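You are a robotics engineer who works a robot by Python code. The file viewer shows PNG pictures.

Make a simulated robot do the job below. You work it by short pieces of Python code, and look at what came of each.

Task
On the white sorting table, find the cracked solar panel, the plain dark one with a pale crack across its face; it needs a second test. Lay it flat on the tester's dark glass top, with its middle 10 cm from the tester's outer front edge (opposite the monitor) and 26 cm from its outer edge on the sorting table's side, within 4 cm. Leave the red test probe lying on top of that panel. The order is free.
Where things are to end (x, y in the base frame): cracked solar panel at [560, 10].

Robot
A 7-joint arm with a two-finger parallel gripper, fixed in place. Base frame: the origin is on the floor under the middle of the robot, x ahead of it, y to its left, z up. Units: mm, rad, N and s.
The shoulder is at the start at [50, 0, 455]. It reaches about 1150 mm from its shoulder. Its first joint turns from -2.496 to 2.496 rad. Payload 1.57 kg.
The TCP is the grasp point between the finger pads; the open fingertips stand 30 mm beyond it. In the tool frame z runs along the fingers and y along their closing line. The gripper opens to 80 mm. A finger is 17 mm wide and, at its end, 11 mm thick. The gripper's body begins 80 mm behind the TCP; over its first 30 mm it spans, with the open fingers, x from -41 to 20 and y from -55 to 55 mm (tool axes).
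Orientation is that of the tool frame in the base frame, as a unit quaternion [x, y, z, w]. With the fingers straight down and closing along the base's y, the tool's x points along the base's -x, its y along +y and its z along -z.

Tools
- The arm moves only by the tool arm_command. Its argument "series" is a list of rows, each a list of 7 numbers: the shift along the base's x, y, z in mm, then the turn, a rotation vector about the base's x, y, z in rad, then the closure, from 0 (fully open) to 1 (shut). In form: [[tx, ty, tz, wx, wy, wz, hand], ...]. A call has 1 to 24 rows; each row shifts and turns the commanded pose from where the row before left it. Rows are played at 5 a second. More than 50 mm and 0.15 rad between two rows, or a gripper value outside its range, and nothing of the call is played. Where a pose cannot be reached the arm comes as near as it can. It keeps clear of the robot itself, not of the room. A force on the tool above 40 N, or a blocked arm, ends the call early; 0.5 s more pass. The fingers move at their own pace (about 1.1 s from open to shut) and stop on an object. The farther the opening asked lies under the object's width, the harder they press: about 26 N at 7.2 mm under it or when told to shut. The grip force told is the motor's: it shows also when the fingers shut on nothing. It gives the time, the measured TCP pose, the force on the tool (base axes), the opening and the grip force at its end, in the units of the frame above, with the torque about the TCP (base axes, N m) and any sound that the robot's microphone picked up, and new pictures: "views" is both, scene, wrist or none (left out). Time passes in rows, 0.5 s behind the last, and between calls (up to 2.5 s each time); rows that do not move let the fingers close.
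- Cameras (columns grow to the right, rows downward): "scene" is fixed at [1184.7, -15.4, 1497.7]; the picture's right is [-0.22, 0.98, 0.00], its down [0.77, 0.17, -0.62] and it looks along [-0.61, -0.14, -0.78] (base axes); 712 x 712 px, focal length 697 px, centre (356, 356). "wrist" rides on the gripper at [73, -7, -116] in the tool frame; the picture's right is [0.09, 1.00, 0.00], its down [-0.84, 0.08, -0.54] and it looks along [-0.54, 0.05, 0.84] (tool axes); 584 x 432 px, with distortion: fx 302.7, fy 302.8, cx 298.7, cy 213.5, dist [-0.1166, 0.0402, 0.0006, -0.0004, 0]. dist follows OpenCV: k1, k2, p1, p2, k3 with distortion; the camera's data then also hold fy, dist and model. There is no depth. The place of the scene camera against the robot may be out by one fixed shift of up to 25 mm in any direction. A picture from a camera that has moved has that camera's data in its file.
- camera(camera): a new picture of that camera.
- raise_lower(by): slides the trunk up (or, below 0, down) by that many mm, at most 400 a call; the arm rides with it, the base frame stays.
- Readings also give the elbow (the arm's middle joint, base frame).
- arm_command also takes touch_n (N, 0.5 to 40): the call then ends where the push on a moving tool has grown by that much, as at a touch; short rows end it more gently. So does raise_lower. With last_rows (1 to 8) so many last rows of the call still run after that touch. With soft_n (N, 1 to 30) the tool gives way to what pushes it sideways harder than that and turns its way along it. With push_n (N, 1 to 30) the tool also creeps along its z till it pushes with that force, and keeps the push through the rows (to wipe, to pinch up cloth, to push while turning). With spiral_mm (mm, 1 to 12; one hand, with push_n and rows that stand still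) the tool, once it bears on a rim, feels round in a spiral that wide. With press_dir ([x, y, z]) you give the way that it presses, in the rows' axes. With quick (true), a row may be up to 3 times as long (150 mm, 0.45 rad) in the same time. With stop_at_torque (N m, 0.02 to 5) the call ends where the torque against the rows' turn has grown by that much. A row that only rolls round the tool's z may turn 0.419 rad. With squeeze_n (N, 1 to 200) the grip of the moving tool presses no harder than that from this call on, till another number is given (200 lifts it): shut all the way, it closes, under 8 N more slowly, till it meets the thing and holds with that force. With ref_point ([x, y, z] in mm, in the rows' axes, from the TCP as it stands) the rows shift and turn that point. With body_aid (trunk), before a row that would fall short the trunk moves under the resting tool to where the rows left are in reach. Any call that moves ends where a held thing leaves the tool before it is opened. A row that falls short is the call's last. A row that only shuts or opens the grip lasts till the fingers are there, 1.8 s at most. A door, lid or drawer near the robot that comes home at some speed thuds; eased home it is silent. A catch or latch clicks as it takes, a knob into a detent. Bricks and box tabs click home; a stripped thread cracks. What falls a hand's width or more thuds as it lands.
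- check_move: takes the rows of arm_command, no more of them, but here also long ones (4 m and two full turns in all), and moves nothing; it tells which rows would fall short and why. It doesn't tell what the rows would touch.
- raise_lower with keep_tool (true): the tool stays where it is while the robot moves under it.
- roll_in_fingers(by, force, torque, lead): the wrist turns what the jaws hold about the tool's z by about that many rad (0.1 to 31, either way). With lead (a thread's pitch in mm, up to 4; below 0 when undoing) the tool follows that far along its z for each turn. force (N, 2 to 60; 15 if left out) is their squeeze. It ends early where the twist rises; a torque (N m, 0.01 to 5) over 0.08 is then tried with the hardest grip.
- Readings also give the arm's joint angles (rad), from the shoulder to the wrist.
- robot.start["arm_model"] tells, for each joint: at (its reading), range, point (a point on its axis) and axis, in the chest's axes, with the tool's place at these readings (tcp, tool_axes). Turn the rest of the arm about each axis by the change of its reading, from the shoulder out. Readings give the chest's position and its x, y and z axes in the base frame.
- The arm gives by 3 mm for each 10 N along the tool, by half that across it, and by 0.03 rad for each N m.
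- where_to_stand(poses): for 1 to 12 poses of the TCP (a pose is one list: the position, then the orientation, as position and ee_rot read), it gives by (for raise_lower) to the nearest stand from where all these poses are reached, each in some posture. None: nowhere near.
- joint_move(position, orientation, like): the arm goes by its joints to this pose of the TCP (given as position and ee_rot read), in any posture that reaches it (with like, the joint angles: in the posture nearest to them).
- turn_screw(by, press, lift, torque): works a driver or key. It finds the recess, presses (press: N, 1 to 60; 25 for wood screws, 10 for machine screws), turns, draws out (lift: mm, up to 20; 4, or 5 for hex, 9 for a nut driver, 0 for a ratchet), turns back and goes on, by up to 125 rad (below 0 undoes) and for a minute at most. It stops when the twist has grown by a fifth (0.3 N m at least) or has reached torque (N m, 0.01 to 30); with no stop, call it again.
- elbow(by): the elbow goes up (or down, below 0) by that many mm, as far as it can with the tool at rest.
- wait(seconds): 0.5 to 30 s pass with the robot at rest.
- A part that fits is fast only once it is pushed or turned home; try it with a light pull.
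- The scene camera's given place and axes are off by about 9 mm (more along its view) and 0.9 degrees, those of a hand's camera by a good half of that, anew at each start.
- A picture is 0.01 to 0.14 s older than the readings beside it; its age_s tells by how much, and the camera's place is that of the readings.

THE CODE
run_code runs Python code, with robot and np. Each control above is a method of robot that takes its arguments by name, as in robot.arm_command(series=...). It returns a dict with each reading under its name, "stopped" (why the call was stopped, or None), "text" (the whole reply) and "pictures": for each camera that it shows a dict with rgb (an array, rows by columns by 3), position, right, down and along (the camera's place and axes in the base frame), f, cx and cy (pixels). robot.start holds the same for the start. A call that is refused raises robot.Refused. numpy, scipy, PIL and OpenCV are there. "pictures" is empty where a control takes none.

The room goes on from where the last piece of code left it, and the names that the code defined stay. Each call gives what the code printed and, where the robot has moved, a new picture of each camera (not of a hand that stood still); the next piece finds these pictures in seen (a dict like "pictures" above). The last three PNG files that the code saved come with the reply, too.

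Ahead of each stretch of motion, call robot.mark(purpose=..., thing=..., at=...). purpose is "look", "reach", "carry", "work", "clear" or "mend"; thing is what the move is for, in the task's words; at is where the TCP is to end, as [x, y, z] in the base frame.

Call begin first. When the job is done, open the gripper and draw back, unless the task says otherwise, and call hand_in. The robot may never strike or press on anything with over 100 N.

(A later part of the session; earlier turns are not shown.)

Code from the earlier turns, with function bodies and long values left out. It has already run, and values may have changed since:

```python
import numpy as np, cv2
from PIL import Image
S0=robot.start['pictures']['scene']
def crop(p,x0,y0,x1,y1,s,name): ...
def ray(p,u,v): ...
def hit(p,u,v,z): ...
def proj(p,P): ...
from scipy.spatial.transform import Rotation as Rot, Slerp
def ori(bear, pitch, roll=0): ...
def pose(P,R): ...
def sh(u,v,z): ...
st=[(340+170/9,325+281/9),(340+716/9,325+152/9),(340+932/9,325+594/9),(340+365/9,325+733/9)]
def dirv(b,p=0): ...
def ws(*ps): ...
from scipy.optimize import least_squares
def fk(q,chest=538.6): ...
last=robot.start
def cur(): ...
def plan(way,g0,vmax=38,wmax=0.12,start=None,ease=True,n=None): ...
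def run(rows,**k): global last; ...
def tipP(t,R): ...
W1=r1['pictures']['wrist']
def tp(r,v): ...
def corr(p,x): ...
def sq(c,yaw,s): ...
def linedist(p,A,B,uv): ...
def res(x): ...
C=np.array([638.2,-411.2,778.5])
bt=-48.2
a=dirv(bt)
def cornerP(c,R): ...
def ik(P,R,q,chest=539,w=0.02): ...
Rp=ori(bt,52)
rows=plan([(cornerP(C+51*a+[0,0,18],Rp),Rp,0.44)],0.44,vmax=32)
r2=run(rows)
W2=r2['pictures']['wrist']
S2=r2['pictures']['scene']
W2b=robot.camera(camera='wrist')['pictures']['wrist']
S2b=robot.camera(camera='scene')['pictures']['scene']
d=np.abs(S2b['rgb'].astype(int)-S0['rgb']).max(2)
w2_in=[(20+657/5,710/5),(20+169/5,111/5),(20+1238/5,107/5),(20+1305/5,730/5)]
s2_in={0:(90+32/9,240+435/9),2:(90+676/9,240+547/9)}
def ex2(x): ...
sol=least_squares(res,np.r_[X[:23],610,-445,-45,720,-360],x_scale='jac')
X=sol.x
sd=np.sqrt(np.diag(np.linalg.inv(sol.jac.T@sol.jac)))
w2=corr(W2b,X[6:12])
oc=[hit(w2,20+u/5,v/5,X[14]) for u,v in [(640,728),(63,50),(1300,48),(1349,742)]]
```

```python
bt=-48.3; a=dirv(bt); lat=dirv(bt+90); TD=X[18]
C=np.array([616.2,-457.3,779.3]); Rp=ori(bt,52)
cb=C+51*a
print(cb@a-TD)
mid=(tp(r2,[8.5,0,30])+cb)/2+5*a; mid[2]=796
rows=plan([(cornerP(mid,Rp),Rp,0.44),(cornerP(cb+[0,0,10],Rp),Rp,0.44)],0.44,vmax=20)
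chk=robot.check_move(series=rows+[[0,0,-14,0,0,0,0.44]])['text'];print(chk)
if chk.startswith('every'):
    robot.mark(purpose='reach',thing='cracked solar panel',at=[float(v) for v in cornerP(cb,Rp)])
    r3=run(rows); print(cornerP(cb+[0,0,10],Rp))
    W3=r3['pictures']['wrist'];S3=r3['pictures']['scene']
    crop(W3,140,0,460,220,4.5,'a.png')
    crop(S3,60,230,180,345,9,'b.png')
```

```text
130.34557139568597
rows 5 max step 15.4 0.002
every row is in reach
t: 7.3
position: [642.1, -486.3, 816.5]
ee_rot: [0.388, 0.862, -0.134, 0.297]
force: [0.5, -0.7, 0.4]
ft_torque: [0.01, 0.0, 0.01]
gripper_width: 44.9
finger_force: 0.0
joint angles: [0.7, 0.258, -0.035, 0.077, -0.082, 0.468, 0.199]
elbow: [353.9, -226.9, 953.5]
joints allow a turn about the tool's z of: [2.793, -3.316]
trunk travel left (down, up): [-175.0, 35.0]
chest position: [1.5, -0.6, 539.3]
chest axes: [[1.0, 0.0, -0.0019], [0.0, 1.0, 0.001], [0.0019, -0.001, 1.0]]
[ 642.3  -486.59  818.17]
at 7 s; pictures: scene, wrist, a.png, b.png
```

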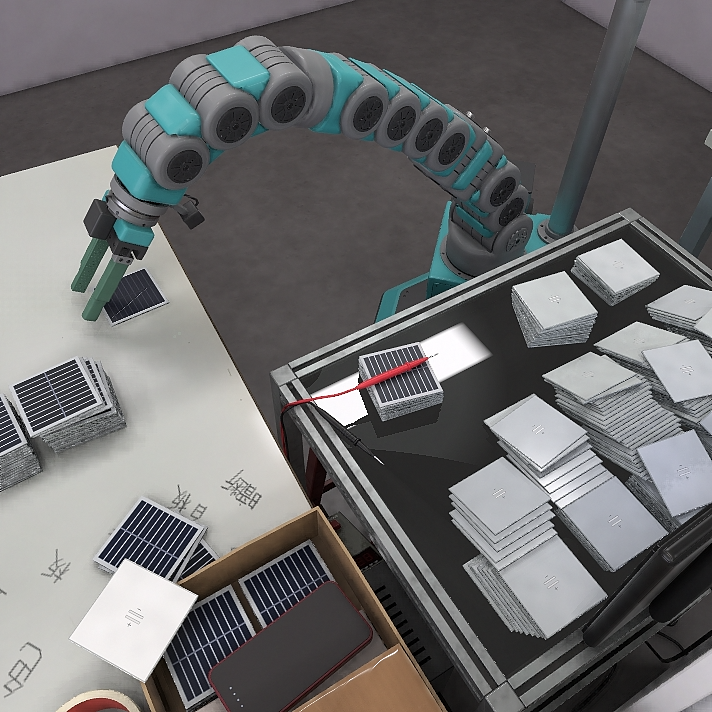

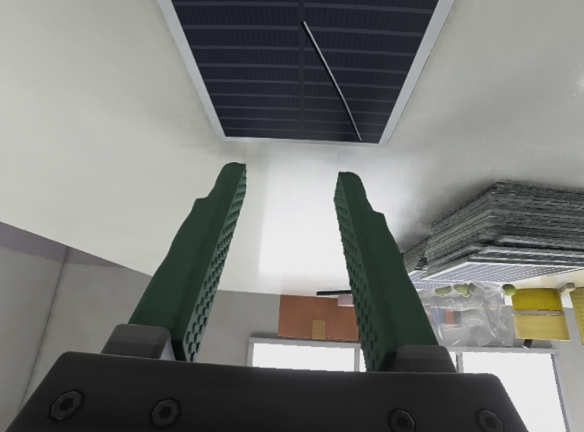

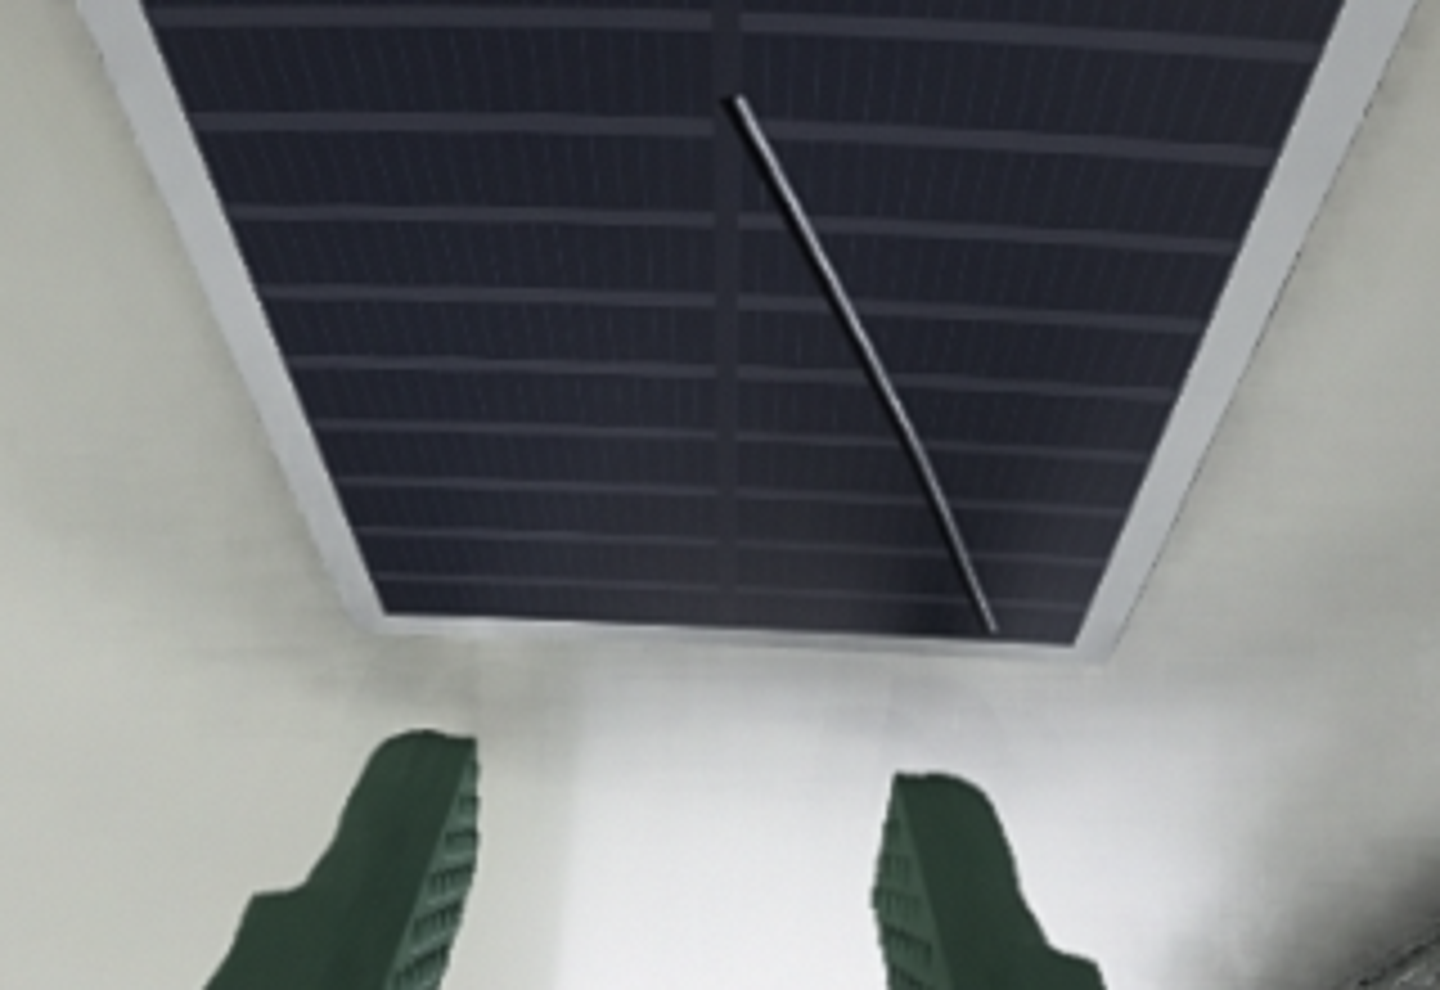

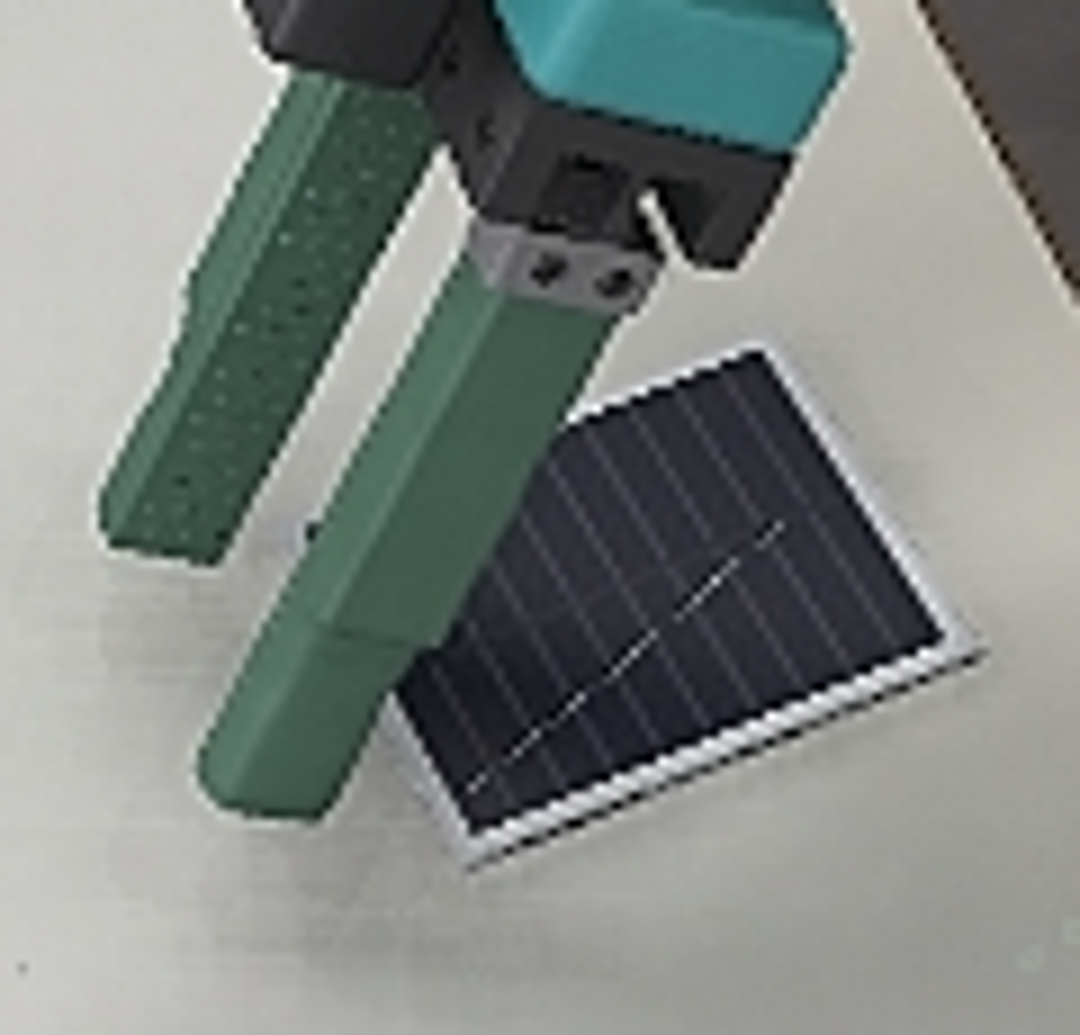

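```python
rows=[[0,0,-2.5,0,0,0,0.44]]*2+[[0,0,-0.8,0,0,0,0.44]]*11
r4=run(rows,touch_n=2.0)
print(tp(r4,[8.5,-25,30]),tp(r4,[8.5,25,30]))
W4=r4['pictures']['wrist'];S4=r4['pictures']['scene']
crop(W4,140,0,460,220,4.5,'a.png')
```

```text
t: 9.9
position: [643.7, -486.0, 807.6]
ee_rot: [0.388, 0.862, -0.133, 0.297]
force: [0.3, -0.1, 1.2]
ft_torque: [-0.01, -0.01, -0.01]
gripper_width: 44.9
finger_force: 0.2
joint angles: [0.698, 0.251, -0.035, 0.096, -0.082, 0.45, 0.204]
elbow: [350.9, -226.2, 953.2]
joints allow a turn about the tool's z of: [2.793, -3.316]
trunk travel left (down, up): [-175.0, 35.0]
chest position: [1.5, -0.6, 539.3]
chest axes: [[1.0, 0.0, -0.0019], [0.0, 1.0, 0.0009], [0.0019, -0.0009, 1.0]]
stopped in row 10: the force on the tool changed by as much as was asked; the commanded pose now lies on the row's line, as far along as the tool got
[ 632.82 -511.37  778.7 ] [ 670.24 -478.2   778.75]
at 10 s; pictures: scene, wrist, a.png
```

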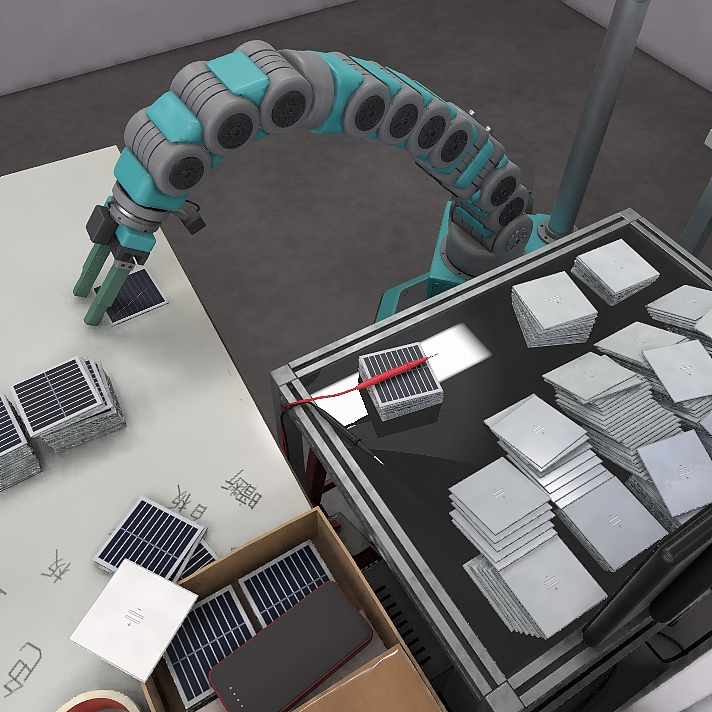

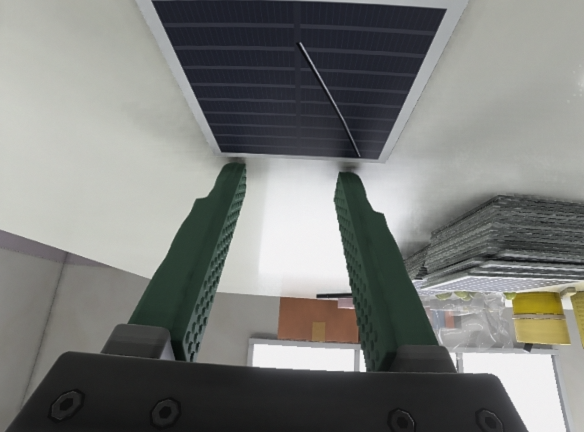

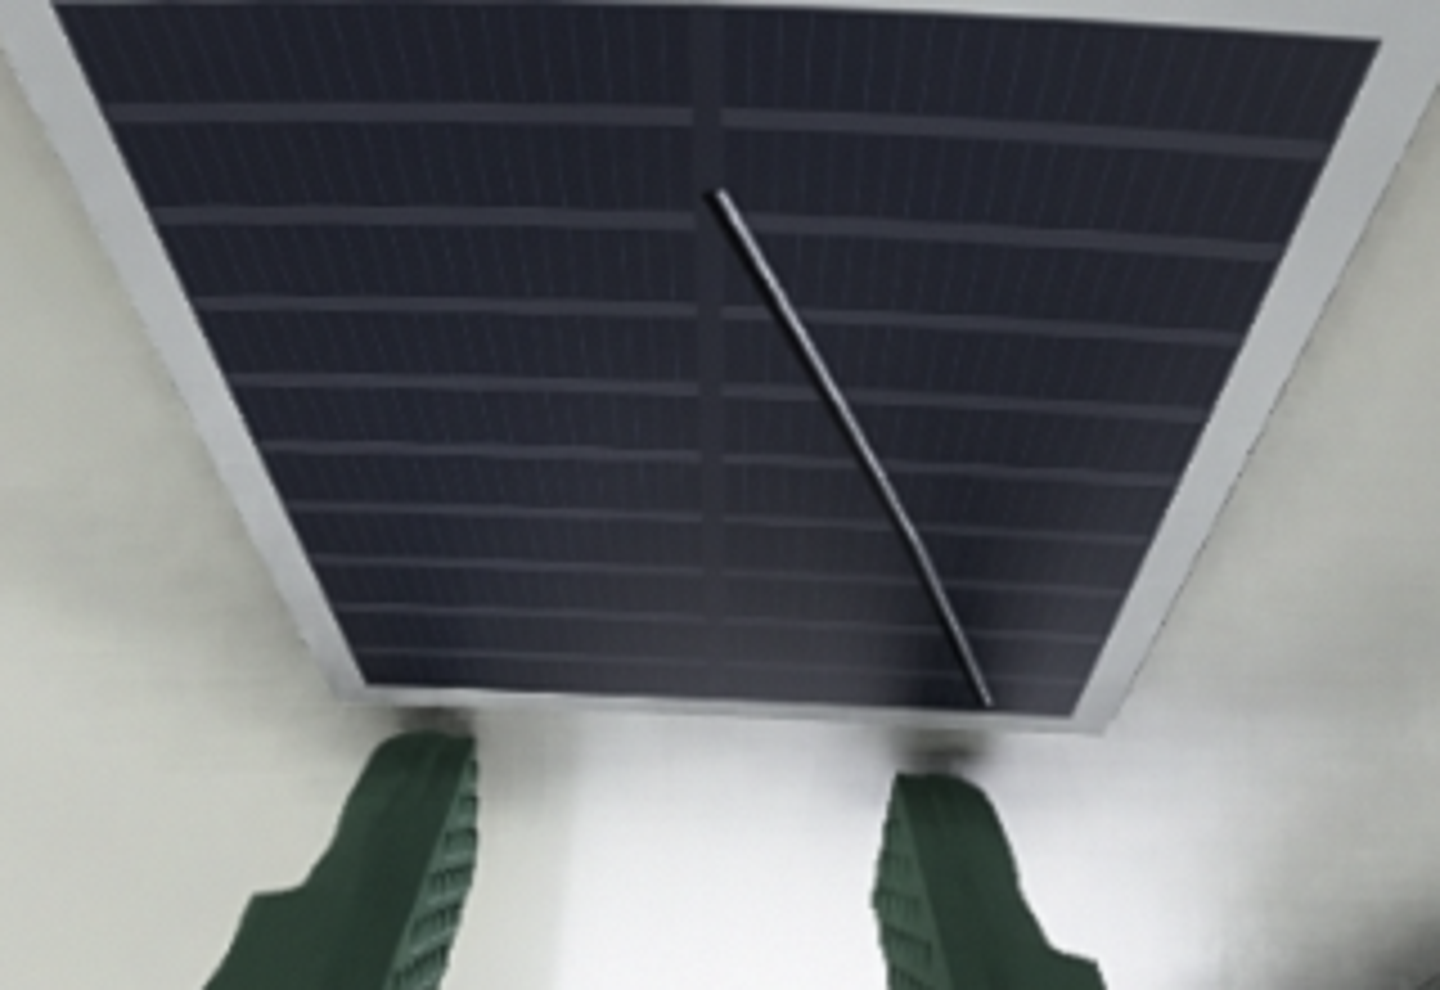

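```python
dnow=tp(r4,[8.5,0,30])@a-TD; pull=dnow-55; print(dnow,pull)
w=np.array([.4,.8]+[1]*9+[.8,.4]); w=w/w.sum()*pull
rows=[[float(-a[0]*s),float(-a[1]*s),0,0,0,0,0.44] for s in w]
robot.mark(purpose='work',thing='cracked solar panel',at=[float(v) for v in np.array(r4['position'])-pull*a])
r5=run(rows,push_n=2.0,press_dir=[0,0,-1])
print(tp(r5,[8.5,0,30]),tp(r5,[8.5,0,30])@a-TD)
W5=r5['pictures']['wrist'];S5=r5['pictures']['scene']
crop(W5,100,0,500,220,3.6,'a.png')
crop(S5,120,220,240,335,9,'b.png')
```

```text
130.83574226440635 75.83574226440635
t: 12.9
position: [593.0, -429.2, 807.9]
ee_rot: [0.385, 0.863, -0.134, 0.3]
force: [1.1, -2.3, 3.8]
ft_torque: [0.0, -0.14, -0.03]
gripper_width: 45.3
finger_force: 0.1
joint angles: [0.679, 0.15, -0.042, 0.232, -0.07, 0.368, 0.234]
elbow: [294.0, -164.6, 1001.0]
joints allow a turn about the tool's z of: [2.793, -3.316]
trunk travel left (down, up): [-175.0, 35.0]
chest position: [1.2, -0.4, 539.4]
chest axes: [[1.0, -0.0001, -0.0013], [0.0001, 1.0, 0.0005], [0.0013, -0.0005, 1.0]]
[ 600.97 -438.1   779.1 ] 54.87687390579731
at 13 s; pictures: scene, wrist, a.png, b.png
```

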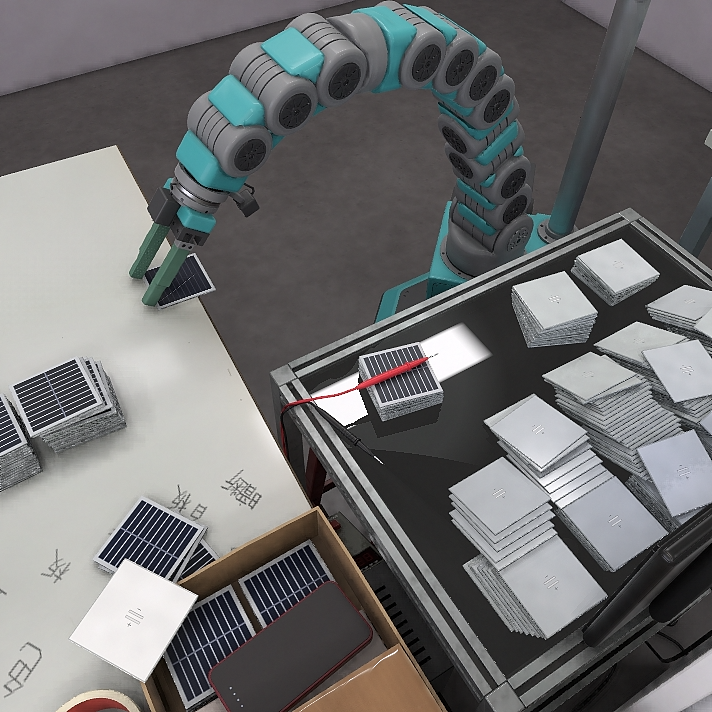

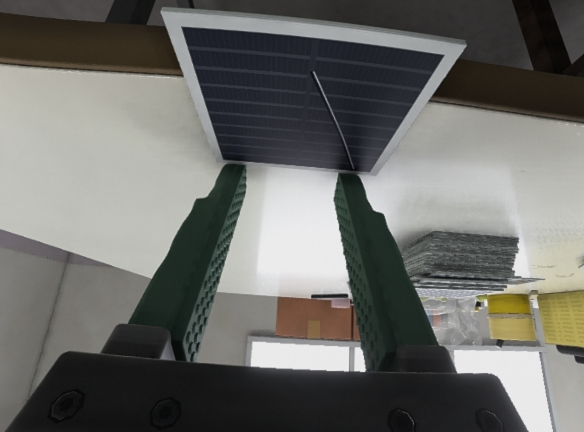

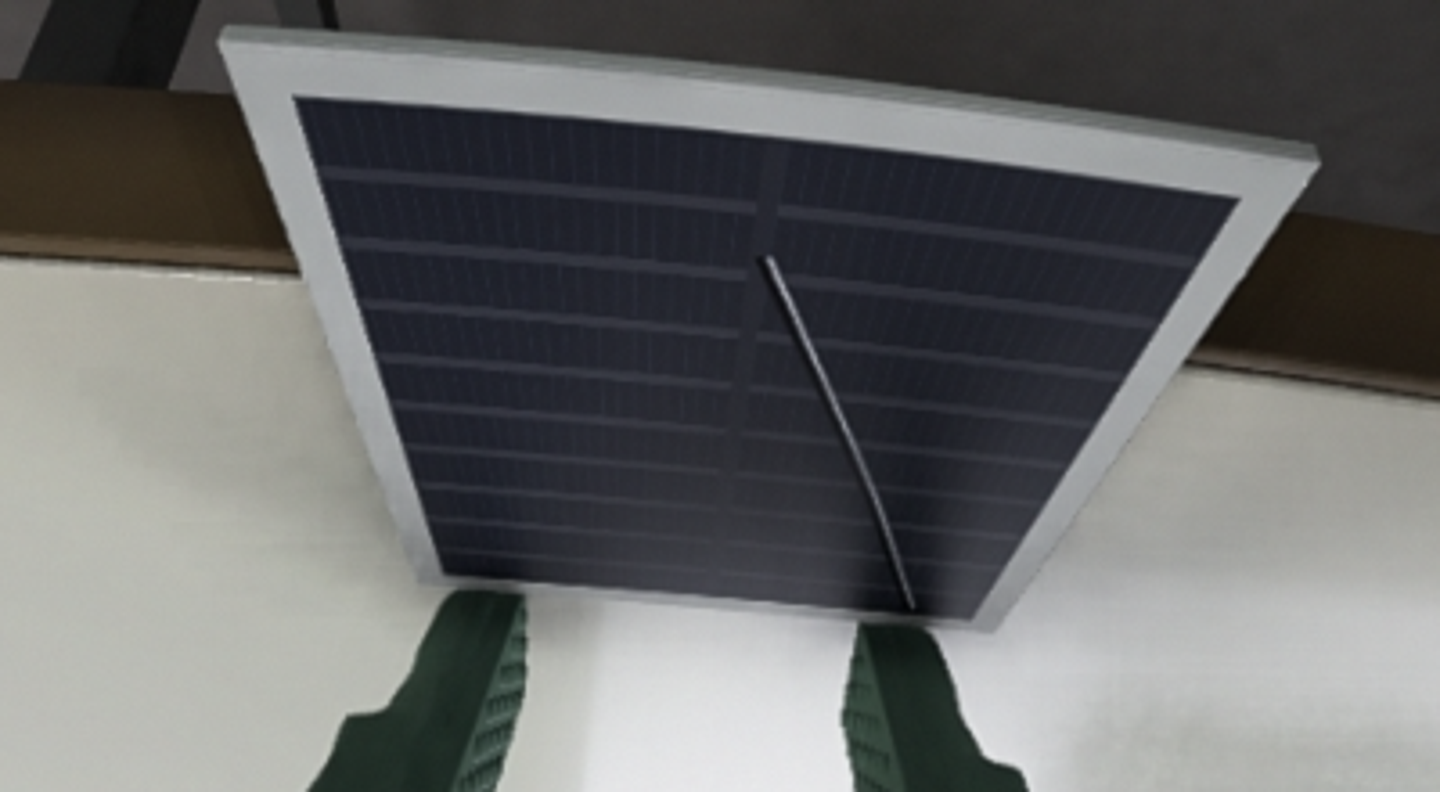

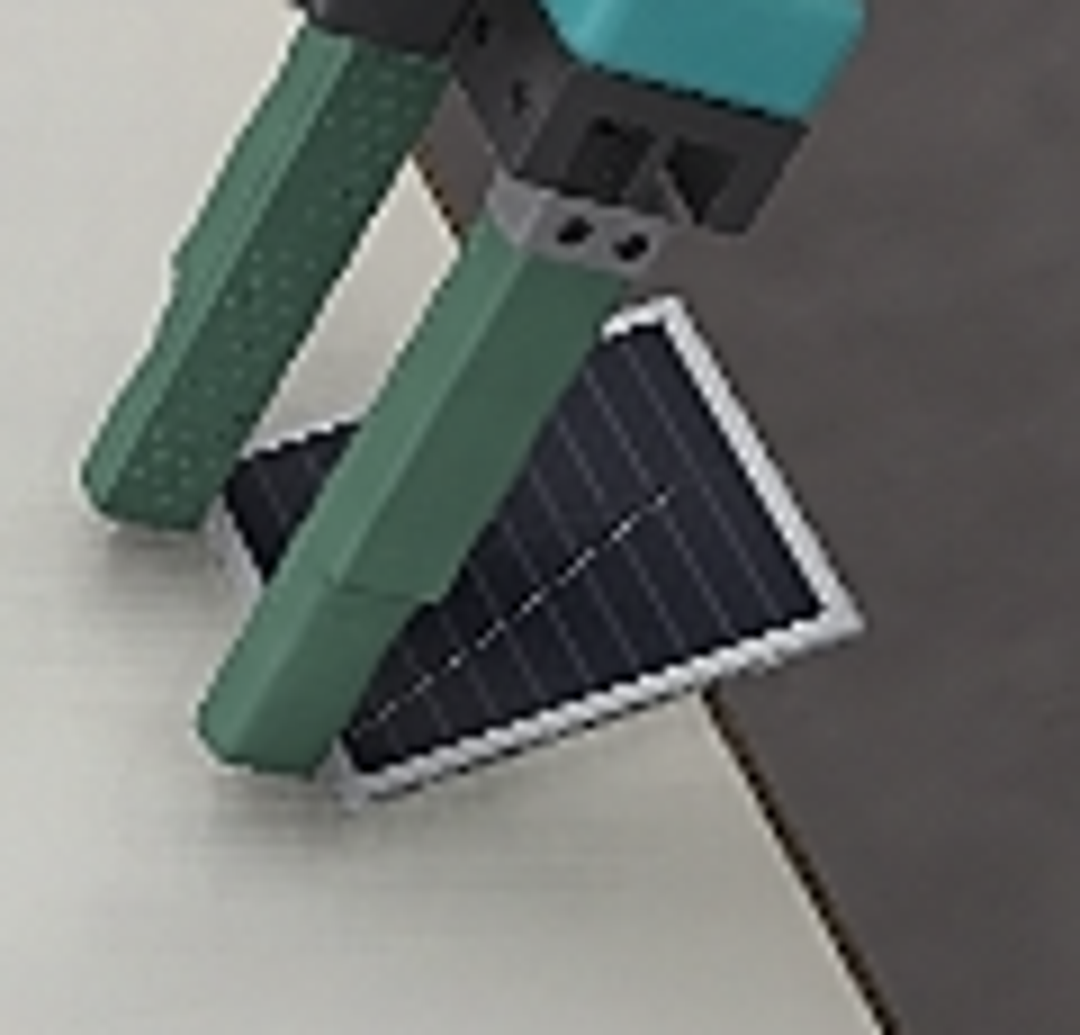

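```python
w5=corr(W5,X[6:12]); cs=corr(S0,X[:6])
oc=[hit(w5,100+u/3.6,v/3.6,781.2) for u,v in [(416,582),(218,41),(1321,163),(995,633)]]
print([(round(q@a-TD,1),round(q@lat,1)) for q in oc])
oc2=[hit(cs,120+u/9,220+v/9,781.2) for u,v in [(676,295),(866,620),(345,800)]]
print([(round(q@a-TD,1),round(q@lat,1)) for q in oc2])
print('edge',[round(hit(w5,100+u/3.6,v/3.6,779)@a-TD,1) for u,v in [(10,258),(290,281),(1190,367),(1430,401)]])
tn=dirv(45); tl=dirv(135)
FL=hit(cs,270.3,372.5,749.7); print('corner',FL,'target',FL+100*tn+260*tl)
def tc(P): return np.array([(P-FL)@tn,(P-FL)@tl,P[2]])
print('target tc',tc(np.array([560,10,750.])))
for z in (775,780,785): 
    c=[hit(cs,*q,z) for q in st]; print(z,[round(float(np.linalg.norm(c[i]-c[i-1])),1) for i in range(4)],[tc(q) for q in c])
for z in (745,750): print('stack foot',tc(hit(cs,340+395/9,325+868/9,z)))
print('probe',tc(hit(cs,340+890/9,325+256/9,786)),tc(hit(cs,340+155/9,325+570/9,786)))
print('left stack',[tc(hit(cs,490+u/5,190+v/5,748)) for u,v in [(190,790),(478,765),(108,565)]])
print('back stacks',[tc(hit(cs,u,v,800)) for u,v in [(484,422),(534,394),(543,377),(592,352)]])
```

```text
[(np.float64(52.1), np.float64(119.9)), (np.float64(-26.1), np.float64(119.5)), (np.float64(-26.3), np.float64(199.4)), (np.float64(52.3), np.float64(199.3))]
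[(np.float64(-25.8), np.float64(120.1)), (np.float64(-26.5), np.float64(199.1)), (np.float64(53.5), np.float64(198.2))]
edge [np.float64(-1.2), np.float64(-0.4), np.float64(-1.0), np.float64(-1.0)]
corner [ 672.36 -246.34  749.7 ] target [559.22   8.22 749.7 ]
target tc [101.81 260.71 750.  ]
775 [79.9, 81.5, 80.6, 80.4] [array([ 52.21,  99.92, 775.  ]), array([ 72.19, 178.89, 775.  ]), array([150.48, 159.67, 775.  ]), array([130.09,  81.89, 775.  ])]
780 [79.4, 80.9, 80.0, 79.8] [array([ 55.51,  97.75, 780.  ]), array([ 75.35, 176.14, 780.  ]), array([153.07, 157.05, 780.  ]), array([132.82,  79.85, 780.  ])]
785 [78.8, 80.3, 79.4, 79.2] [array([ 58.81,  95.57, 785.  ]), array([ 78.5 , 173.39, 785.  ]), array([155.65, 154.44, 785.  ]), array([135.56,  77.81, 785.  ])]
stack foot [134.33  85.63 745.  ]
stack foot [136.92  83.65 750.  ]
probe [106.78 182.84 786.  ] [ 99.91  67.69 786.  ]
left stack [array([137.61, 311.4 , 748.  ]), array([170.66, 383.48, 748.  ]), array([ 63.38, 344.79, 748.  ])]
back stacks [array([221.83, 160.49, 800.  ]), array([221.33, 234.85, 800.  ]), array([207.87, 260.44, 800.  ]), array([209.75, 337.81, 800.  ])]
at 13 s; pictures: none, as the robot has not moved
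```

```python
print([tc(hit(cs,490+u/5,190+v/5,795)) for u,v in [(112,485),(372,405),(540,612),(272,698)]])
def tb(d,l,z): return (TD+d)*a+l*lat+np.array([0,0,z])
def tt(n,l,z): return np.r_[(FL+n*tn+l*tl)[:2],z]
def sim(rows,start,q,show=True):
    P,R=start; out=[]
    for r in rows:
        P=P+r[:3]; R=Rot.from_rotvec(r[3:6])*R
        q,e=ik(P,R,q,w=0.05); out.append((P,R,q,e))
        if show: 
            L=fk(q,539)[2]; print(np.round(P),q,round(e,1),'wrist',np.round(L[-3]),np.round(L[-5]))
    return (P,R),q
for roll in (90,-90):
    print('ROLL',roll)
    Rg=ori(bt,0,roll)
    R1=ori(bt,45,roll*0.12); R2=ori(bt,18,roll*0.7)
    way=[(tipP(tb(55,158,803),R1),R1,0.46),(tipP(tb(-15,159,822),R2),R2,0.55),(tipP(tb(-42,159.5,781),Rg),Rg,0.6)]
    rows=plan(way,0.44)
    print(robot.check_move(series=rows)['text'])
    s,q=sim(rows,cur(),np.array(last['joint angles']))
    Rl=ori(42,18,roll)
    way=[(tb(-45,159.5,830),ori(bt,0,roll),1),([520,-200,860],ori(-5,8,roll),1),(tipP(tt(78,256,800),Rl),Rl,1)]
    rows2=plan(way,1,start=s)
    s,q=sim(rows2,s,q)
```

```text
.  811.] [ 0.68  0.15 -0.05  0.24 -0.07  0.36  0.27] 0.0 wrist [ 501. -326.  977.] [ 400. -240. 1026.]
[ 590. -425.  819.] [ 0.69  0.13 -0.06  0.25 -0.06  0.33  0.35] 0.0 wrist [ 494. -319.  979.] [ 393. -231. 1027.]
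[ 587. -421.  824.] [ 0.7   0.12 -0.07  0.28 -0.05  0.3   0.46] 0.0 wrist [ 485. -308.  976.] [ 385. -219. 1024.]
[ 583. -416.  826.] [ 0.71  0.1  -0.08  0.31 -0.02  0.26  0.54] 0.0 wrist [ 473. -300.  970.] [ 372. -211. 1018.]
[ 578. -410.  827.] [ 0.71  0.08 -0.08  0.34  0.02  0.22  0.62] 0.0 wrist [ 461. -291.  962.] [ 360. -202. 1012.]
[ 572. -404.  828.] [ 0.72  0.06 -0.1   0.37  0.05  0.18  0.7 ] 0.0 wrist [ 449. -281.  955.] [ 349. -191. 1004.]
[ 566. -397.  829.] [ 0.72  0.05 -0.11  0.39  0.1   0.15  0.78] 0.0 wrist [ 438. -270.  946.] [ 339. -179.  996.]
[ 560. -390.  830.] [ 0.71  0.03 -0.13  0.42  0.15  0.11  0.85] 0.0 wrist [ 427. -258.  937.] [ 329. -166.  987.]
[ 553. -382.  831.] [ 0.7   0.02 -0.15  0.44  0.2   0.08  0.93] 0.0 wrist [ 418. -246.  928.] [ 322. -152.  977.]
[ 547. -376.  831.] [ 0.69  0.   -0.17  0.47  0.27  0.04  1.01] 0.0 wrist [ 411. -234.  918.] [ 316. -138.  967.]
[ 542. -369.  831.] [ 0.67 -0.01 -0.2   0.49  0.34  0.01  1.08] 0.0 wrist [ 405. -222.  908.] [ 312. -123.  956.]
[ 537. -364.  831.] [ 0.64 -0.02 -0.23  0.5   0.42 -0.01  1.16] 0.0 wrist [ 401. -211.  898.] [ 310. -110.  945.]
[ 533. -359.  829.] [ 0.6  -0.02 -0.21  0.53  0.45 -0.06  1.21] 0.0 wrist [ 393. -205.  883.] [ 301. -105.  932.]
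[ 529. -354.  821.] [ 0.55 -0.02 -0.19  0.56  0.47 -0.12  1.27] 0.0 wrist [ 386. -199.  862.] [ 294. -101.  913.]
[ 525. -350.  810.] [ 0.5  -0.02 -0.17  0.58  0.48 -0.17  1.35] 0.0 wrist [ 380. -193.  838.] [290. -97. 892.]
[ 522. -346.  796.] [ 0.46 -0.01 -0.16  0.61  0.5  -0.24  1.44] 0.0 wrist [ 377. -188.  811.] [288. -92. 869.]
[ 519. -343.  786.] [ 0.42 -0.01 -0.15  0.63  0.52 -0.28  1.51] 0.0 wrist [ 376. -183.  790.] [288. -89. 851.]
[ 518. -342.  781.] [ 0.41 -0.   -0.15  0.64  0.54 -0.3   1.54] 0.0 wrist [ 375. -181.  781.] [289. -87. 843.]
rows 17 max step 33.1 0.117
[ 524. -349.  795.] [ 0.44 -0.   -0.15  0.62  0.52 -0.28  1.52] 0.0 wrist [ 381. -188.  795.] [292. -93. 854.]
[ 534. -360.  822.] [ 0.48 -0.   -0.14  0.59  0.52 -0.25  1.48] 0.0 wrist [ 391. -200.  822.] [ 299. -103.  874.]
[ 536. -359.  835.] [ 0.53 -0.01 -0.1   0.59  0.35 -0.23  1.51] 0.0 wrist [ 382. -209.  838.] [ 285. -118.  889.]
[ 534. -345.  843.] [ 0.59 -0.03 -0.03  0.59  0.11 -0.22  1.54] 0.0 wrist [ 364. -213.  850.] [ 258. -132.  901.]
[ 531. -321.  849.] [ 0.62 -0.05  0.04  0.59 -0.11 -0.2   1.56] 0.0 wrist [ 347. -210.  861.] [ 232. -140.  911.]
[ 527. -291.  854.] [ 0.65 -0.07  0.12  0.6  -0.3  -0.17  1.58] 0.0 wrist [ 332. -202.  871.] [ 209. -145.  918.]
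[ 523. -258.  857.] [ 0.66 -0.08  0.2   0.6  -0.48 -0.14  1.59] 0.0 wrist [ 320. -192.  879.] [ 190. -149.  922.]
[ 521. -226.  859.] [ 0.66 -0.09  0.3   0.6  -0.65 -0.1   1.58] 0.0 wrist [ 312. -184.  885.] [ 176. -157.  923.]
[ 520. -199.  860.] [ 0.65 -0.09  0.41  0.59 -0.78 -0.05  1.53] 0.0 wrist [ 308. -181.  890.] [ 168. -170.  920.]
[ 520. -175.  859.] [ 0.6  -0.09  0.52  0.58 -0.86  0.01  1.43] 0.0 wrist [ 308. -181.  894.] [ 166. -185.  915.]
[ 520. -151.  855.] [ 0.54 -0.1   0.61  0.56 -0.88  0.07  1.3 ] 0.0 wrist [ 311. -181.  896.] [ 169. -198.  908.]
[ 520. -127.  850.] [ 0.5  -0.09  0.63  0.55 -0.6   0.1   0.98] 0.0 wrist [ 317. -180.  896.] [ 176. -205.  908.]
[ 521. -103.  843.] [ 0.46 -0.09  0.63  0.54 -0.41  0.13  0.76] 0.0 wrist [ 326. -179.  894.] [ 187. -211.  907.]
[522. -79. 834.] [ 0.41 -0.08  0.63  0.52 -0.3   0.17  0.63] 0.0 wrist [ 339. -176.  890.] [ 202. -217.  905.]
[523. -55. 823.] [ 0.34 -0.07  0.63  0.51 -0.24  0.2   0.53] 0.0 wrist [ 354. -172.  884.] [ 220. -221.  902.]
[525. -37. 814.] [ 0.29 -0.06  0.63  0.5  -0.2   0.22  0.48] 0.0 wrist [ 367. -168.  879.] [ 236. -223.  899.]
[525. -29. 809.] [ 0.27 -0.05  0.63  0.49 -0.19  0.23  0.45] 0.0 wrist [ 373. -166.  876.] [ 244. -223.  897.]
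ROLL -90
rows 18 max step 14.3 0.111
every row is in reach
[ 592. -428.  811.] [ 0.68  0.15 -0.04  0.24 -0.08  0.36  0.21] 0.0 wrist [ 501. -326.  977.] [ 400. -239. 1026.]
[ 590. -425.  819.] [ 0.67  0.13 -0.05  0.26 -0.09  0.33  0.15] 0.0 wrist [ 495. -318.  979.] [ 394. -230. 1027.]
[ 587. -421.  824.] [ 0.66  0.12 -0.05  0.28 -0.11  0.3   0.09] 0.0 wrist [ 486. -307.  975.] [ 385. -219. 1024.]
[ 583. -416.  826.] [ 0.66  0.1  -0.06  0.31 -0.15  0.27  0.04] 0.0 wrist [ 480. -293.  969.] [ 380. -204. 1018.]
[ 578. -410.  827.] [ 0.65  0.08 -0.08  0.33 -0.18  0.24  0.  ] 0.0 wrist [ 473. -280.  962.] [ 373. -189. 1011.]
[ 572. -404.  828.] [ 0.65  0.07 -0.09  0.36 -0.22  0.2  -0.03] 0.0 wrist [ 464. -267.  954.] [ 366. -175. 1004.]
[ 566. -396.  829.] [ 0.65  0.05 -0.11  0.39 -0.26  0.17 -0.06] 0.0 wrist [ 455. -254.  946.] [ 357. -161.  996.]
[ 560. -389.  830.] [ 0.64  0.04 -0.13  0.41 -0.3   0.13 -0.09] 0.0 wrist [ 444. -242.  937.] [ 348. -148.  987.]
[ 553. -382.  831.] [ 0.64  0.02 -0.15  0.44 -0.33  0.1  -0.11] 0.0 wrist [ 433. -232.  927.] [ 339. -136.  977.]
[ 547. -375.  831.] [ 0.65  0.01 -0.18  0.46 -0.37  0.06 -0.13] 0.0 wrist [ 422. -223.  918.] [ 329. -125.  966.]
[ 542. -369.  831.] [ 0.65 -0.   -0.21  0.48 -0.39  0.03 -0.15] 0.0 wrist [ 412. -216.  908.] [ 320. -115.  956.]
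[ 537. -364.  831.] [ 0.66 -0.02 -0.25  0.5  -0.41 -0.01 -0.17] 0.0 wrist [ 401. -211.  898.] [ 312. -108.  944.]
[ 533. -359.  828.] [ 0.66 -0.02 -0.34  0.52 -0.35 -0.05 -0.16] 0.0 wrist [ 396. -202.  883.] [313. -92. 924.]
[ 529. -354.  821.] [ 0.63 -0.03 -0.44  0.55 -0.25 -0.09 -0.17] 0.0 wrist [ 391. -194.  862.] [314. -78. 897.]
[ 525. -350.  810.] [ 0.58 -0.02 -0.54  0.57 -0.12 -0.13 -0.19] 0.0 wrist [ 386. -188.  837.] [315. -66. 866.]
[ 522. -346.  796.] [ 0.5  -0.01 -0.63  0.61  0.04 -0.16 -0.24] 0.0 wrist [ 381. -184.  811.] [315. -58. 832.]
[ 519. -343.  786.] [ 0.43  0.01 -0.63  0.63  0.24 -0.19 -0.45] 0.0 wrist [ 377. -182.  790.] [313. -55. 812.]
[ 518. -342.  781.] [ 0.4   0.02 -0.63  0.64  0.31 -0.21 -0.52] 0.0 wrist [ 375. -181.  781.] [312. -54. 803.]
rows 17 max step 33.1 0.117
[ 524. -349.  795.] [ 0.47  0.01 -0.62  0.62  0.26 -0.2  -0.53] 0.0 wrist [ 381. -188.  795.] [316. -62. 816.]
[ 534. -360.  822.] [ 0.58 -0.01 -0.58  0.58  0.17 -0.18 -0.54] 0.0 wrist [ 391. -200.  822.] [323. -75. 842.]
[ 536. -359.  835.] [ 0.64 -0.02 -0.53  0.58  0.01 -0.2  -0.53] 0.0 wrist [ 382. -209.  838.] [310. -87. 861.]
[ 534. -345.  843.] [ 0.68 -0.04 -0.47  0.59 -0.2  -0.24 -0.49] 0.0 wrist [ 364. -213.  850.] [286. -97. 878.]
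[ 531. -321.  849.] [ 0.71 -0.06 -0.43  0.6  -0.38 -0.28 -0.45] 0.0 wrist [ 347. -210.  861.] [263. -99. 893.]
[ 527. -291.  854.] [ 0.73 -0.08 -0.4   0.6  -0.55 -0.31 -0.41] 0.0 wrist [ 332. -202.  871.] [243. -96. 905.]
[ 523. -258.  857.] [ 0.75 -0.09 -0.38  0.61 -0.69 -0.34 -0.37] 0.0 wrist [ 320. -192.  879.] [225. -93. 915.]
[ 521. -226.  859.] [ 0.78 -0.1  -0.36  0.61 -0.82 -0.37 -0.33] 0.0 wrist [ 312. -184.  885.] [212. -91. 923.]
[ 520. -199.  860.] [ 0.83 -0.11 -0.34  0.6  -0.93 -0.41 -0.3 ] 0.0 wrist [ 308. -181.  890.] [204. -95. 930.]
[ 520. -175.  859.] [ 0.87 -0.11 -0.33  0.59 -1.02 -0.45 -0.3 ] 0.0 wrist [ 308. -181.  894.] [ 201. -101.  937.]
[ 520. -151.  855.] [ 0.91 -0.11 -0.31  0.59 -1.11 -0.48 -0.31] 0.0 wrist [ 311. -181.  896.] [ 201. -108.  942.]
[ 520. -127.  850.] [ 0.93 -0.1  -0.3   0.58 -1.18 -0.51 -0.32] 0.0 wrist [ 317. -180.  896.] [ 205. -115.  945.]
[ 521. -103.  843.] [ 0.94 -0.09 -0.3   0.57 -1.24 -0.54 -0.34] 0.0 wrist [ 326. -179.  894.] [ 212. -122.  947.]
[522. -79. 834.] [ 0.93 -0.08 -0.29  0.56 -1.29 -0.56 -0.37] 0.0 wrist [ 339. -176.  890.] [ 223. -128.  948.]
[523. -55. 823.] [ 0.92 -0.07 -0.29  0.55 -1.34 -0.58 -0.39] 0.0 wrist [ 354. -172.  884.] [ 237. -134.  947.]
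[525. -37. 814.] [ 0.9  -0.06 -0.29  0.54 -1.37 -0.59 -0.41] 0.0 wrist [ 367. -168.  879.] [ 250. -137.  945.]
[525. -29. 809.] [ 0.89 -0.05 -0.29  0.53 -1.38 -0.6  -0.42] 0.0 wrist [ 373. -166.  876.] [ 257. -138.  944.]
at 13 s; pictures: scene, wrist
```

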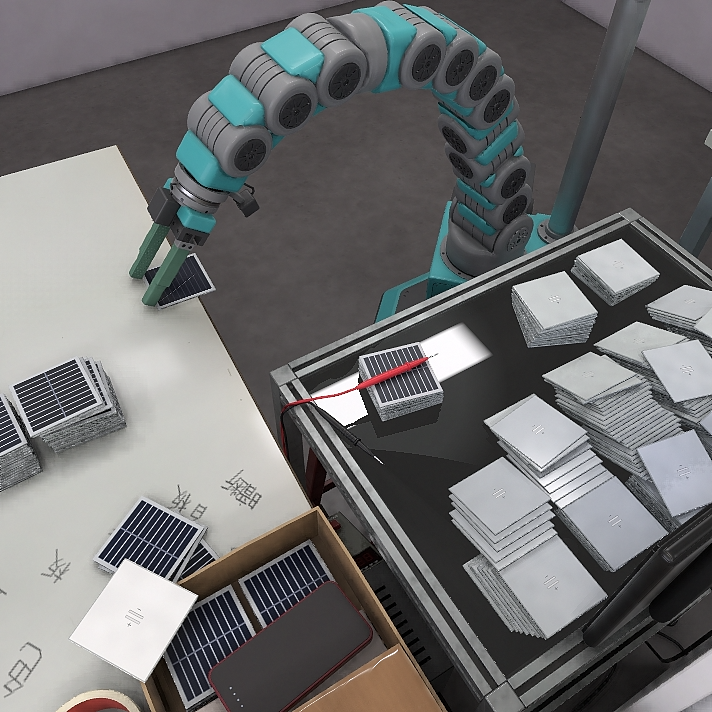

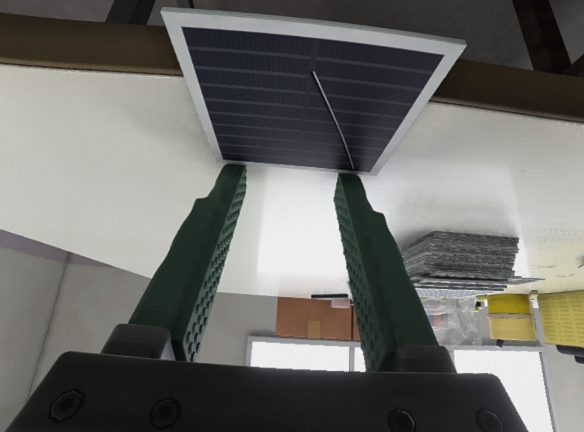

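```python
def hand_pts(g):
    w=80*(1-g)/2; P=[]
    for s in (-1,1):
        for z,t in ((30,8),(26,11),(15,12),(2,13),(0,18),(-30,19),(-60,20),(-80,22)):
            for x in (-9,9):
                for y in (w,w+t): P.append([x,s*y,z])
    for x in (-41,20):
        for y in (-58,58):
            for z in (-80,-110): P.append([x,y,z])
    for dx in (-20,20):
        for dy in (-25,25):
            for dz in (-20,15): P.append([73+dx,-7+dy,-116+dz])
    return np.array(P,float)
def boxd(Q,lo,hi): return np.linalg.norm(np.maximum(np.maximum(lo-Q,Q-hi),0),axis=1)
def clear_tab(rows,start):
    P,R=start; out=[]
    for r in rows:
        P=P+r[:3]; R=Rot.from_rotvec(r[3:6])*R
        Q=P+R.apply(hand_pts(r[6])); Qt=np.c_[Q@a-TD,Q@lat,Q[:,2]]
        out.append((round(float(boxd(Qt,np.array([-3,-500,750]),np.array([900,900,779])).min())),round(float(boxd(Qt,np.array([-27,119,779]),np.array([53,200,781.5])).min()))))
    return out
Rg=ori(bt,0,90); R1=ori(bt,47,6); R2=ori(bt,20,60); R3=ori(bt,7,82)
way=[(tipP(tb(59,157,803),R1),R1,0.46),(tipP(tb(-12,159,824),R2),R2,0.56),(tipP(tb(-40,159.5,806),R3),R3,0.6),(tipP(tb(-42,159.5,781),Rg),Rg,0.6)]
rows=plan(way,0.44,wmax=0.13)
print(clear_tab(rows,cur()))
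print(robot.check_move(series=rows+[[*map(float,34*a),0,0,0,0.6]])['text'])
```

```text
rows 16 max step 15.5 0.128
[(6, 4), (16, 13), (16, 14), (17, 14), (17, 15), (17, 15), (18, 15), (18, 16), (21, 16), (26, 16), (31, 16), (36, 15), (39, 15), (40, 16), (39, 17), (39, 21)]
every row is in reach
at 13 s; pictures: scene, wrist
```

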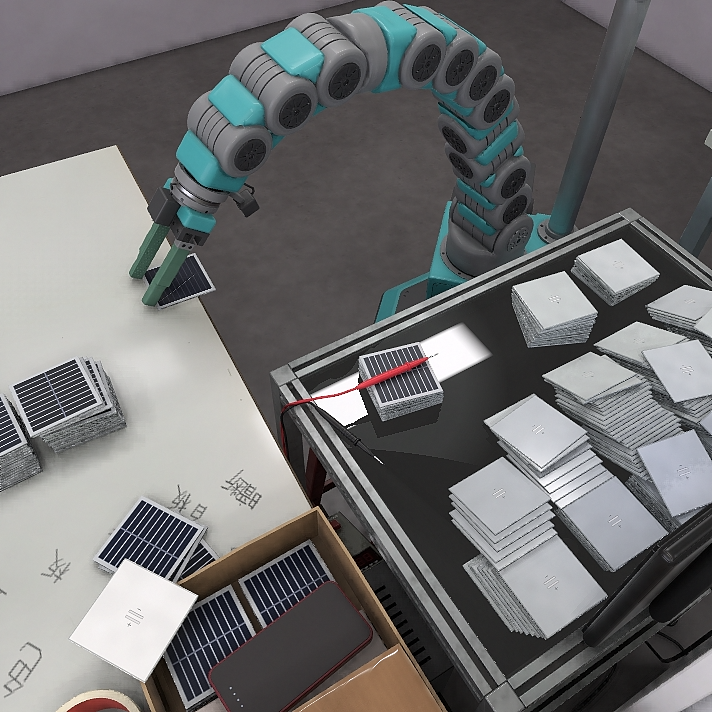

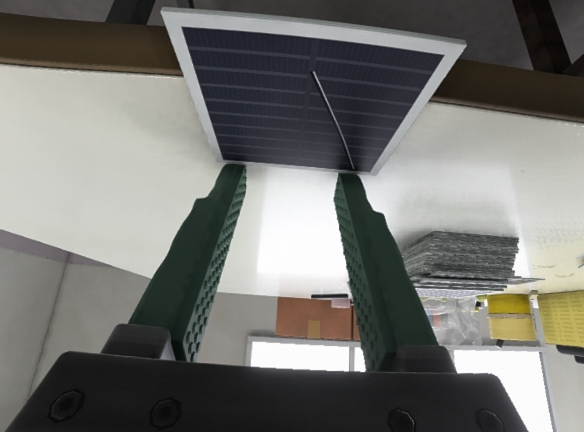

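```python
robot.mark(purpose='reach',thing='cracked solar panel',at=[float(v) for v in tipP(tb(-9,159.5,781),Rg)])
r6=run(rows)
t6=tp(r6,[0,0,30]); print(t6@a-TD,t6@lat,t6[2],np.degrees((Rot.from_quat(r6['ee_rot'])*Rg.inv()).as_rotvec()))
W6=r6['pictures']['wrist'];S6=r6['pictures']['scene']
crop(W6,150,0,450,300,4,'a.png')
crop(S6,130,180,330,335,6,'b.png')
```

```text
t: 16.6
position: [518.9, -340.0, 781.3]
ee_rot: [0.661, 0.251, 0.255, 0.66]
force: [-0.5, 0.5, 0.0]
ft_torque: [-0.03, 0.04, -0.01]
gripper_width: 31.7
finger_force: 0.2
joint angles: [0.419, -0.007, -0.051, 0.639, 0.506, -0.326, 1.386]
elbow: [219.5, -55.8, 956.4]
joints allow a turn about the tool's z of: [1.92, -5.236]
trunk travel left (down, up): [-175.0, 35.0]
chest position: [0.8, 0.0, 539.5]
chest axes: [[1.0, 0.0, -0.0006], [0.0, 1.0, -0.0003], [0.0006, 0.0003, 1.0]]
-42.96222519991727 161.3663110695074 781.3210784700768 [ 0.19 -0.27  0.22]
at 17 s; pictures: scene, wrist, a.png, b.png
```

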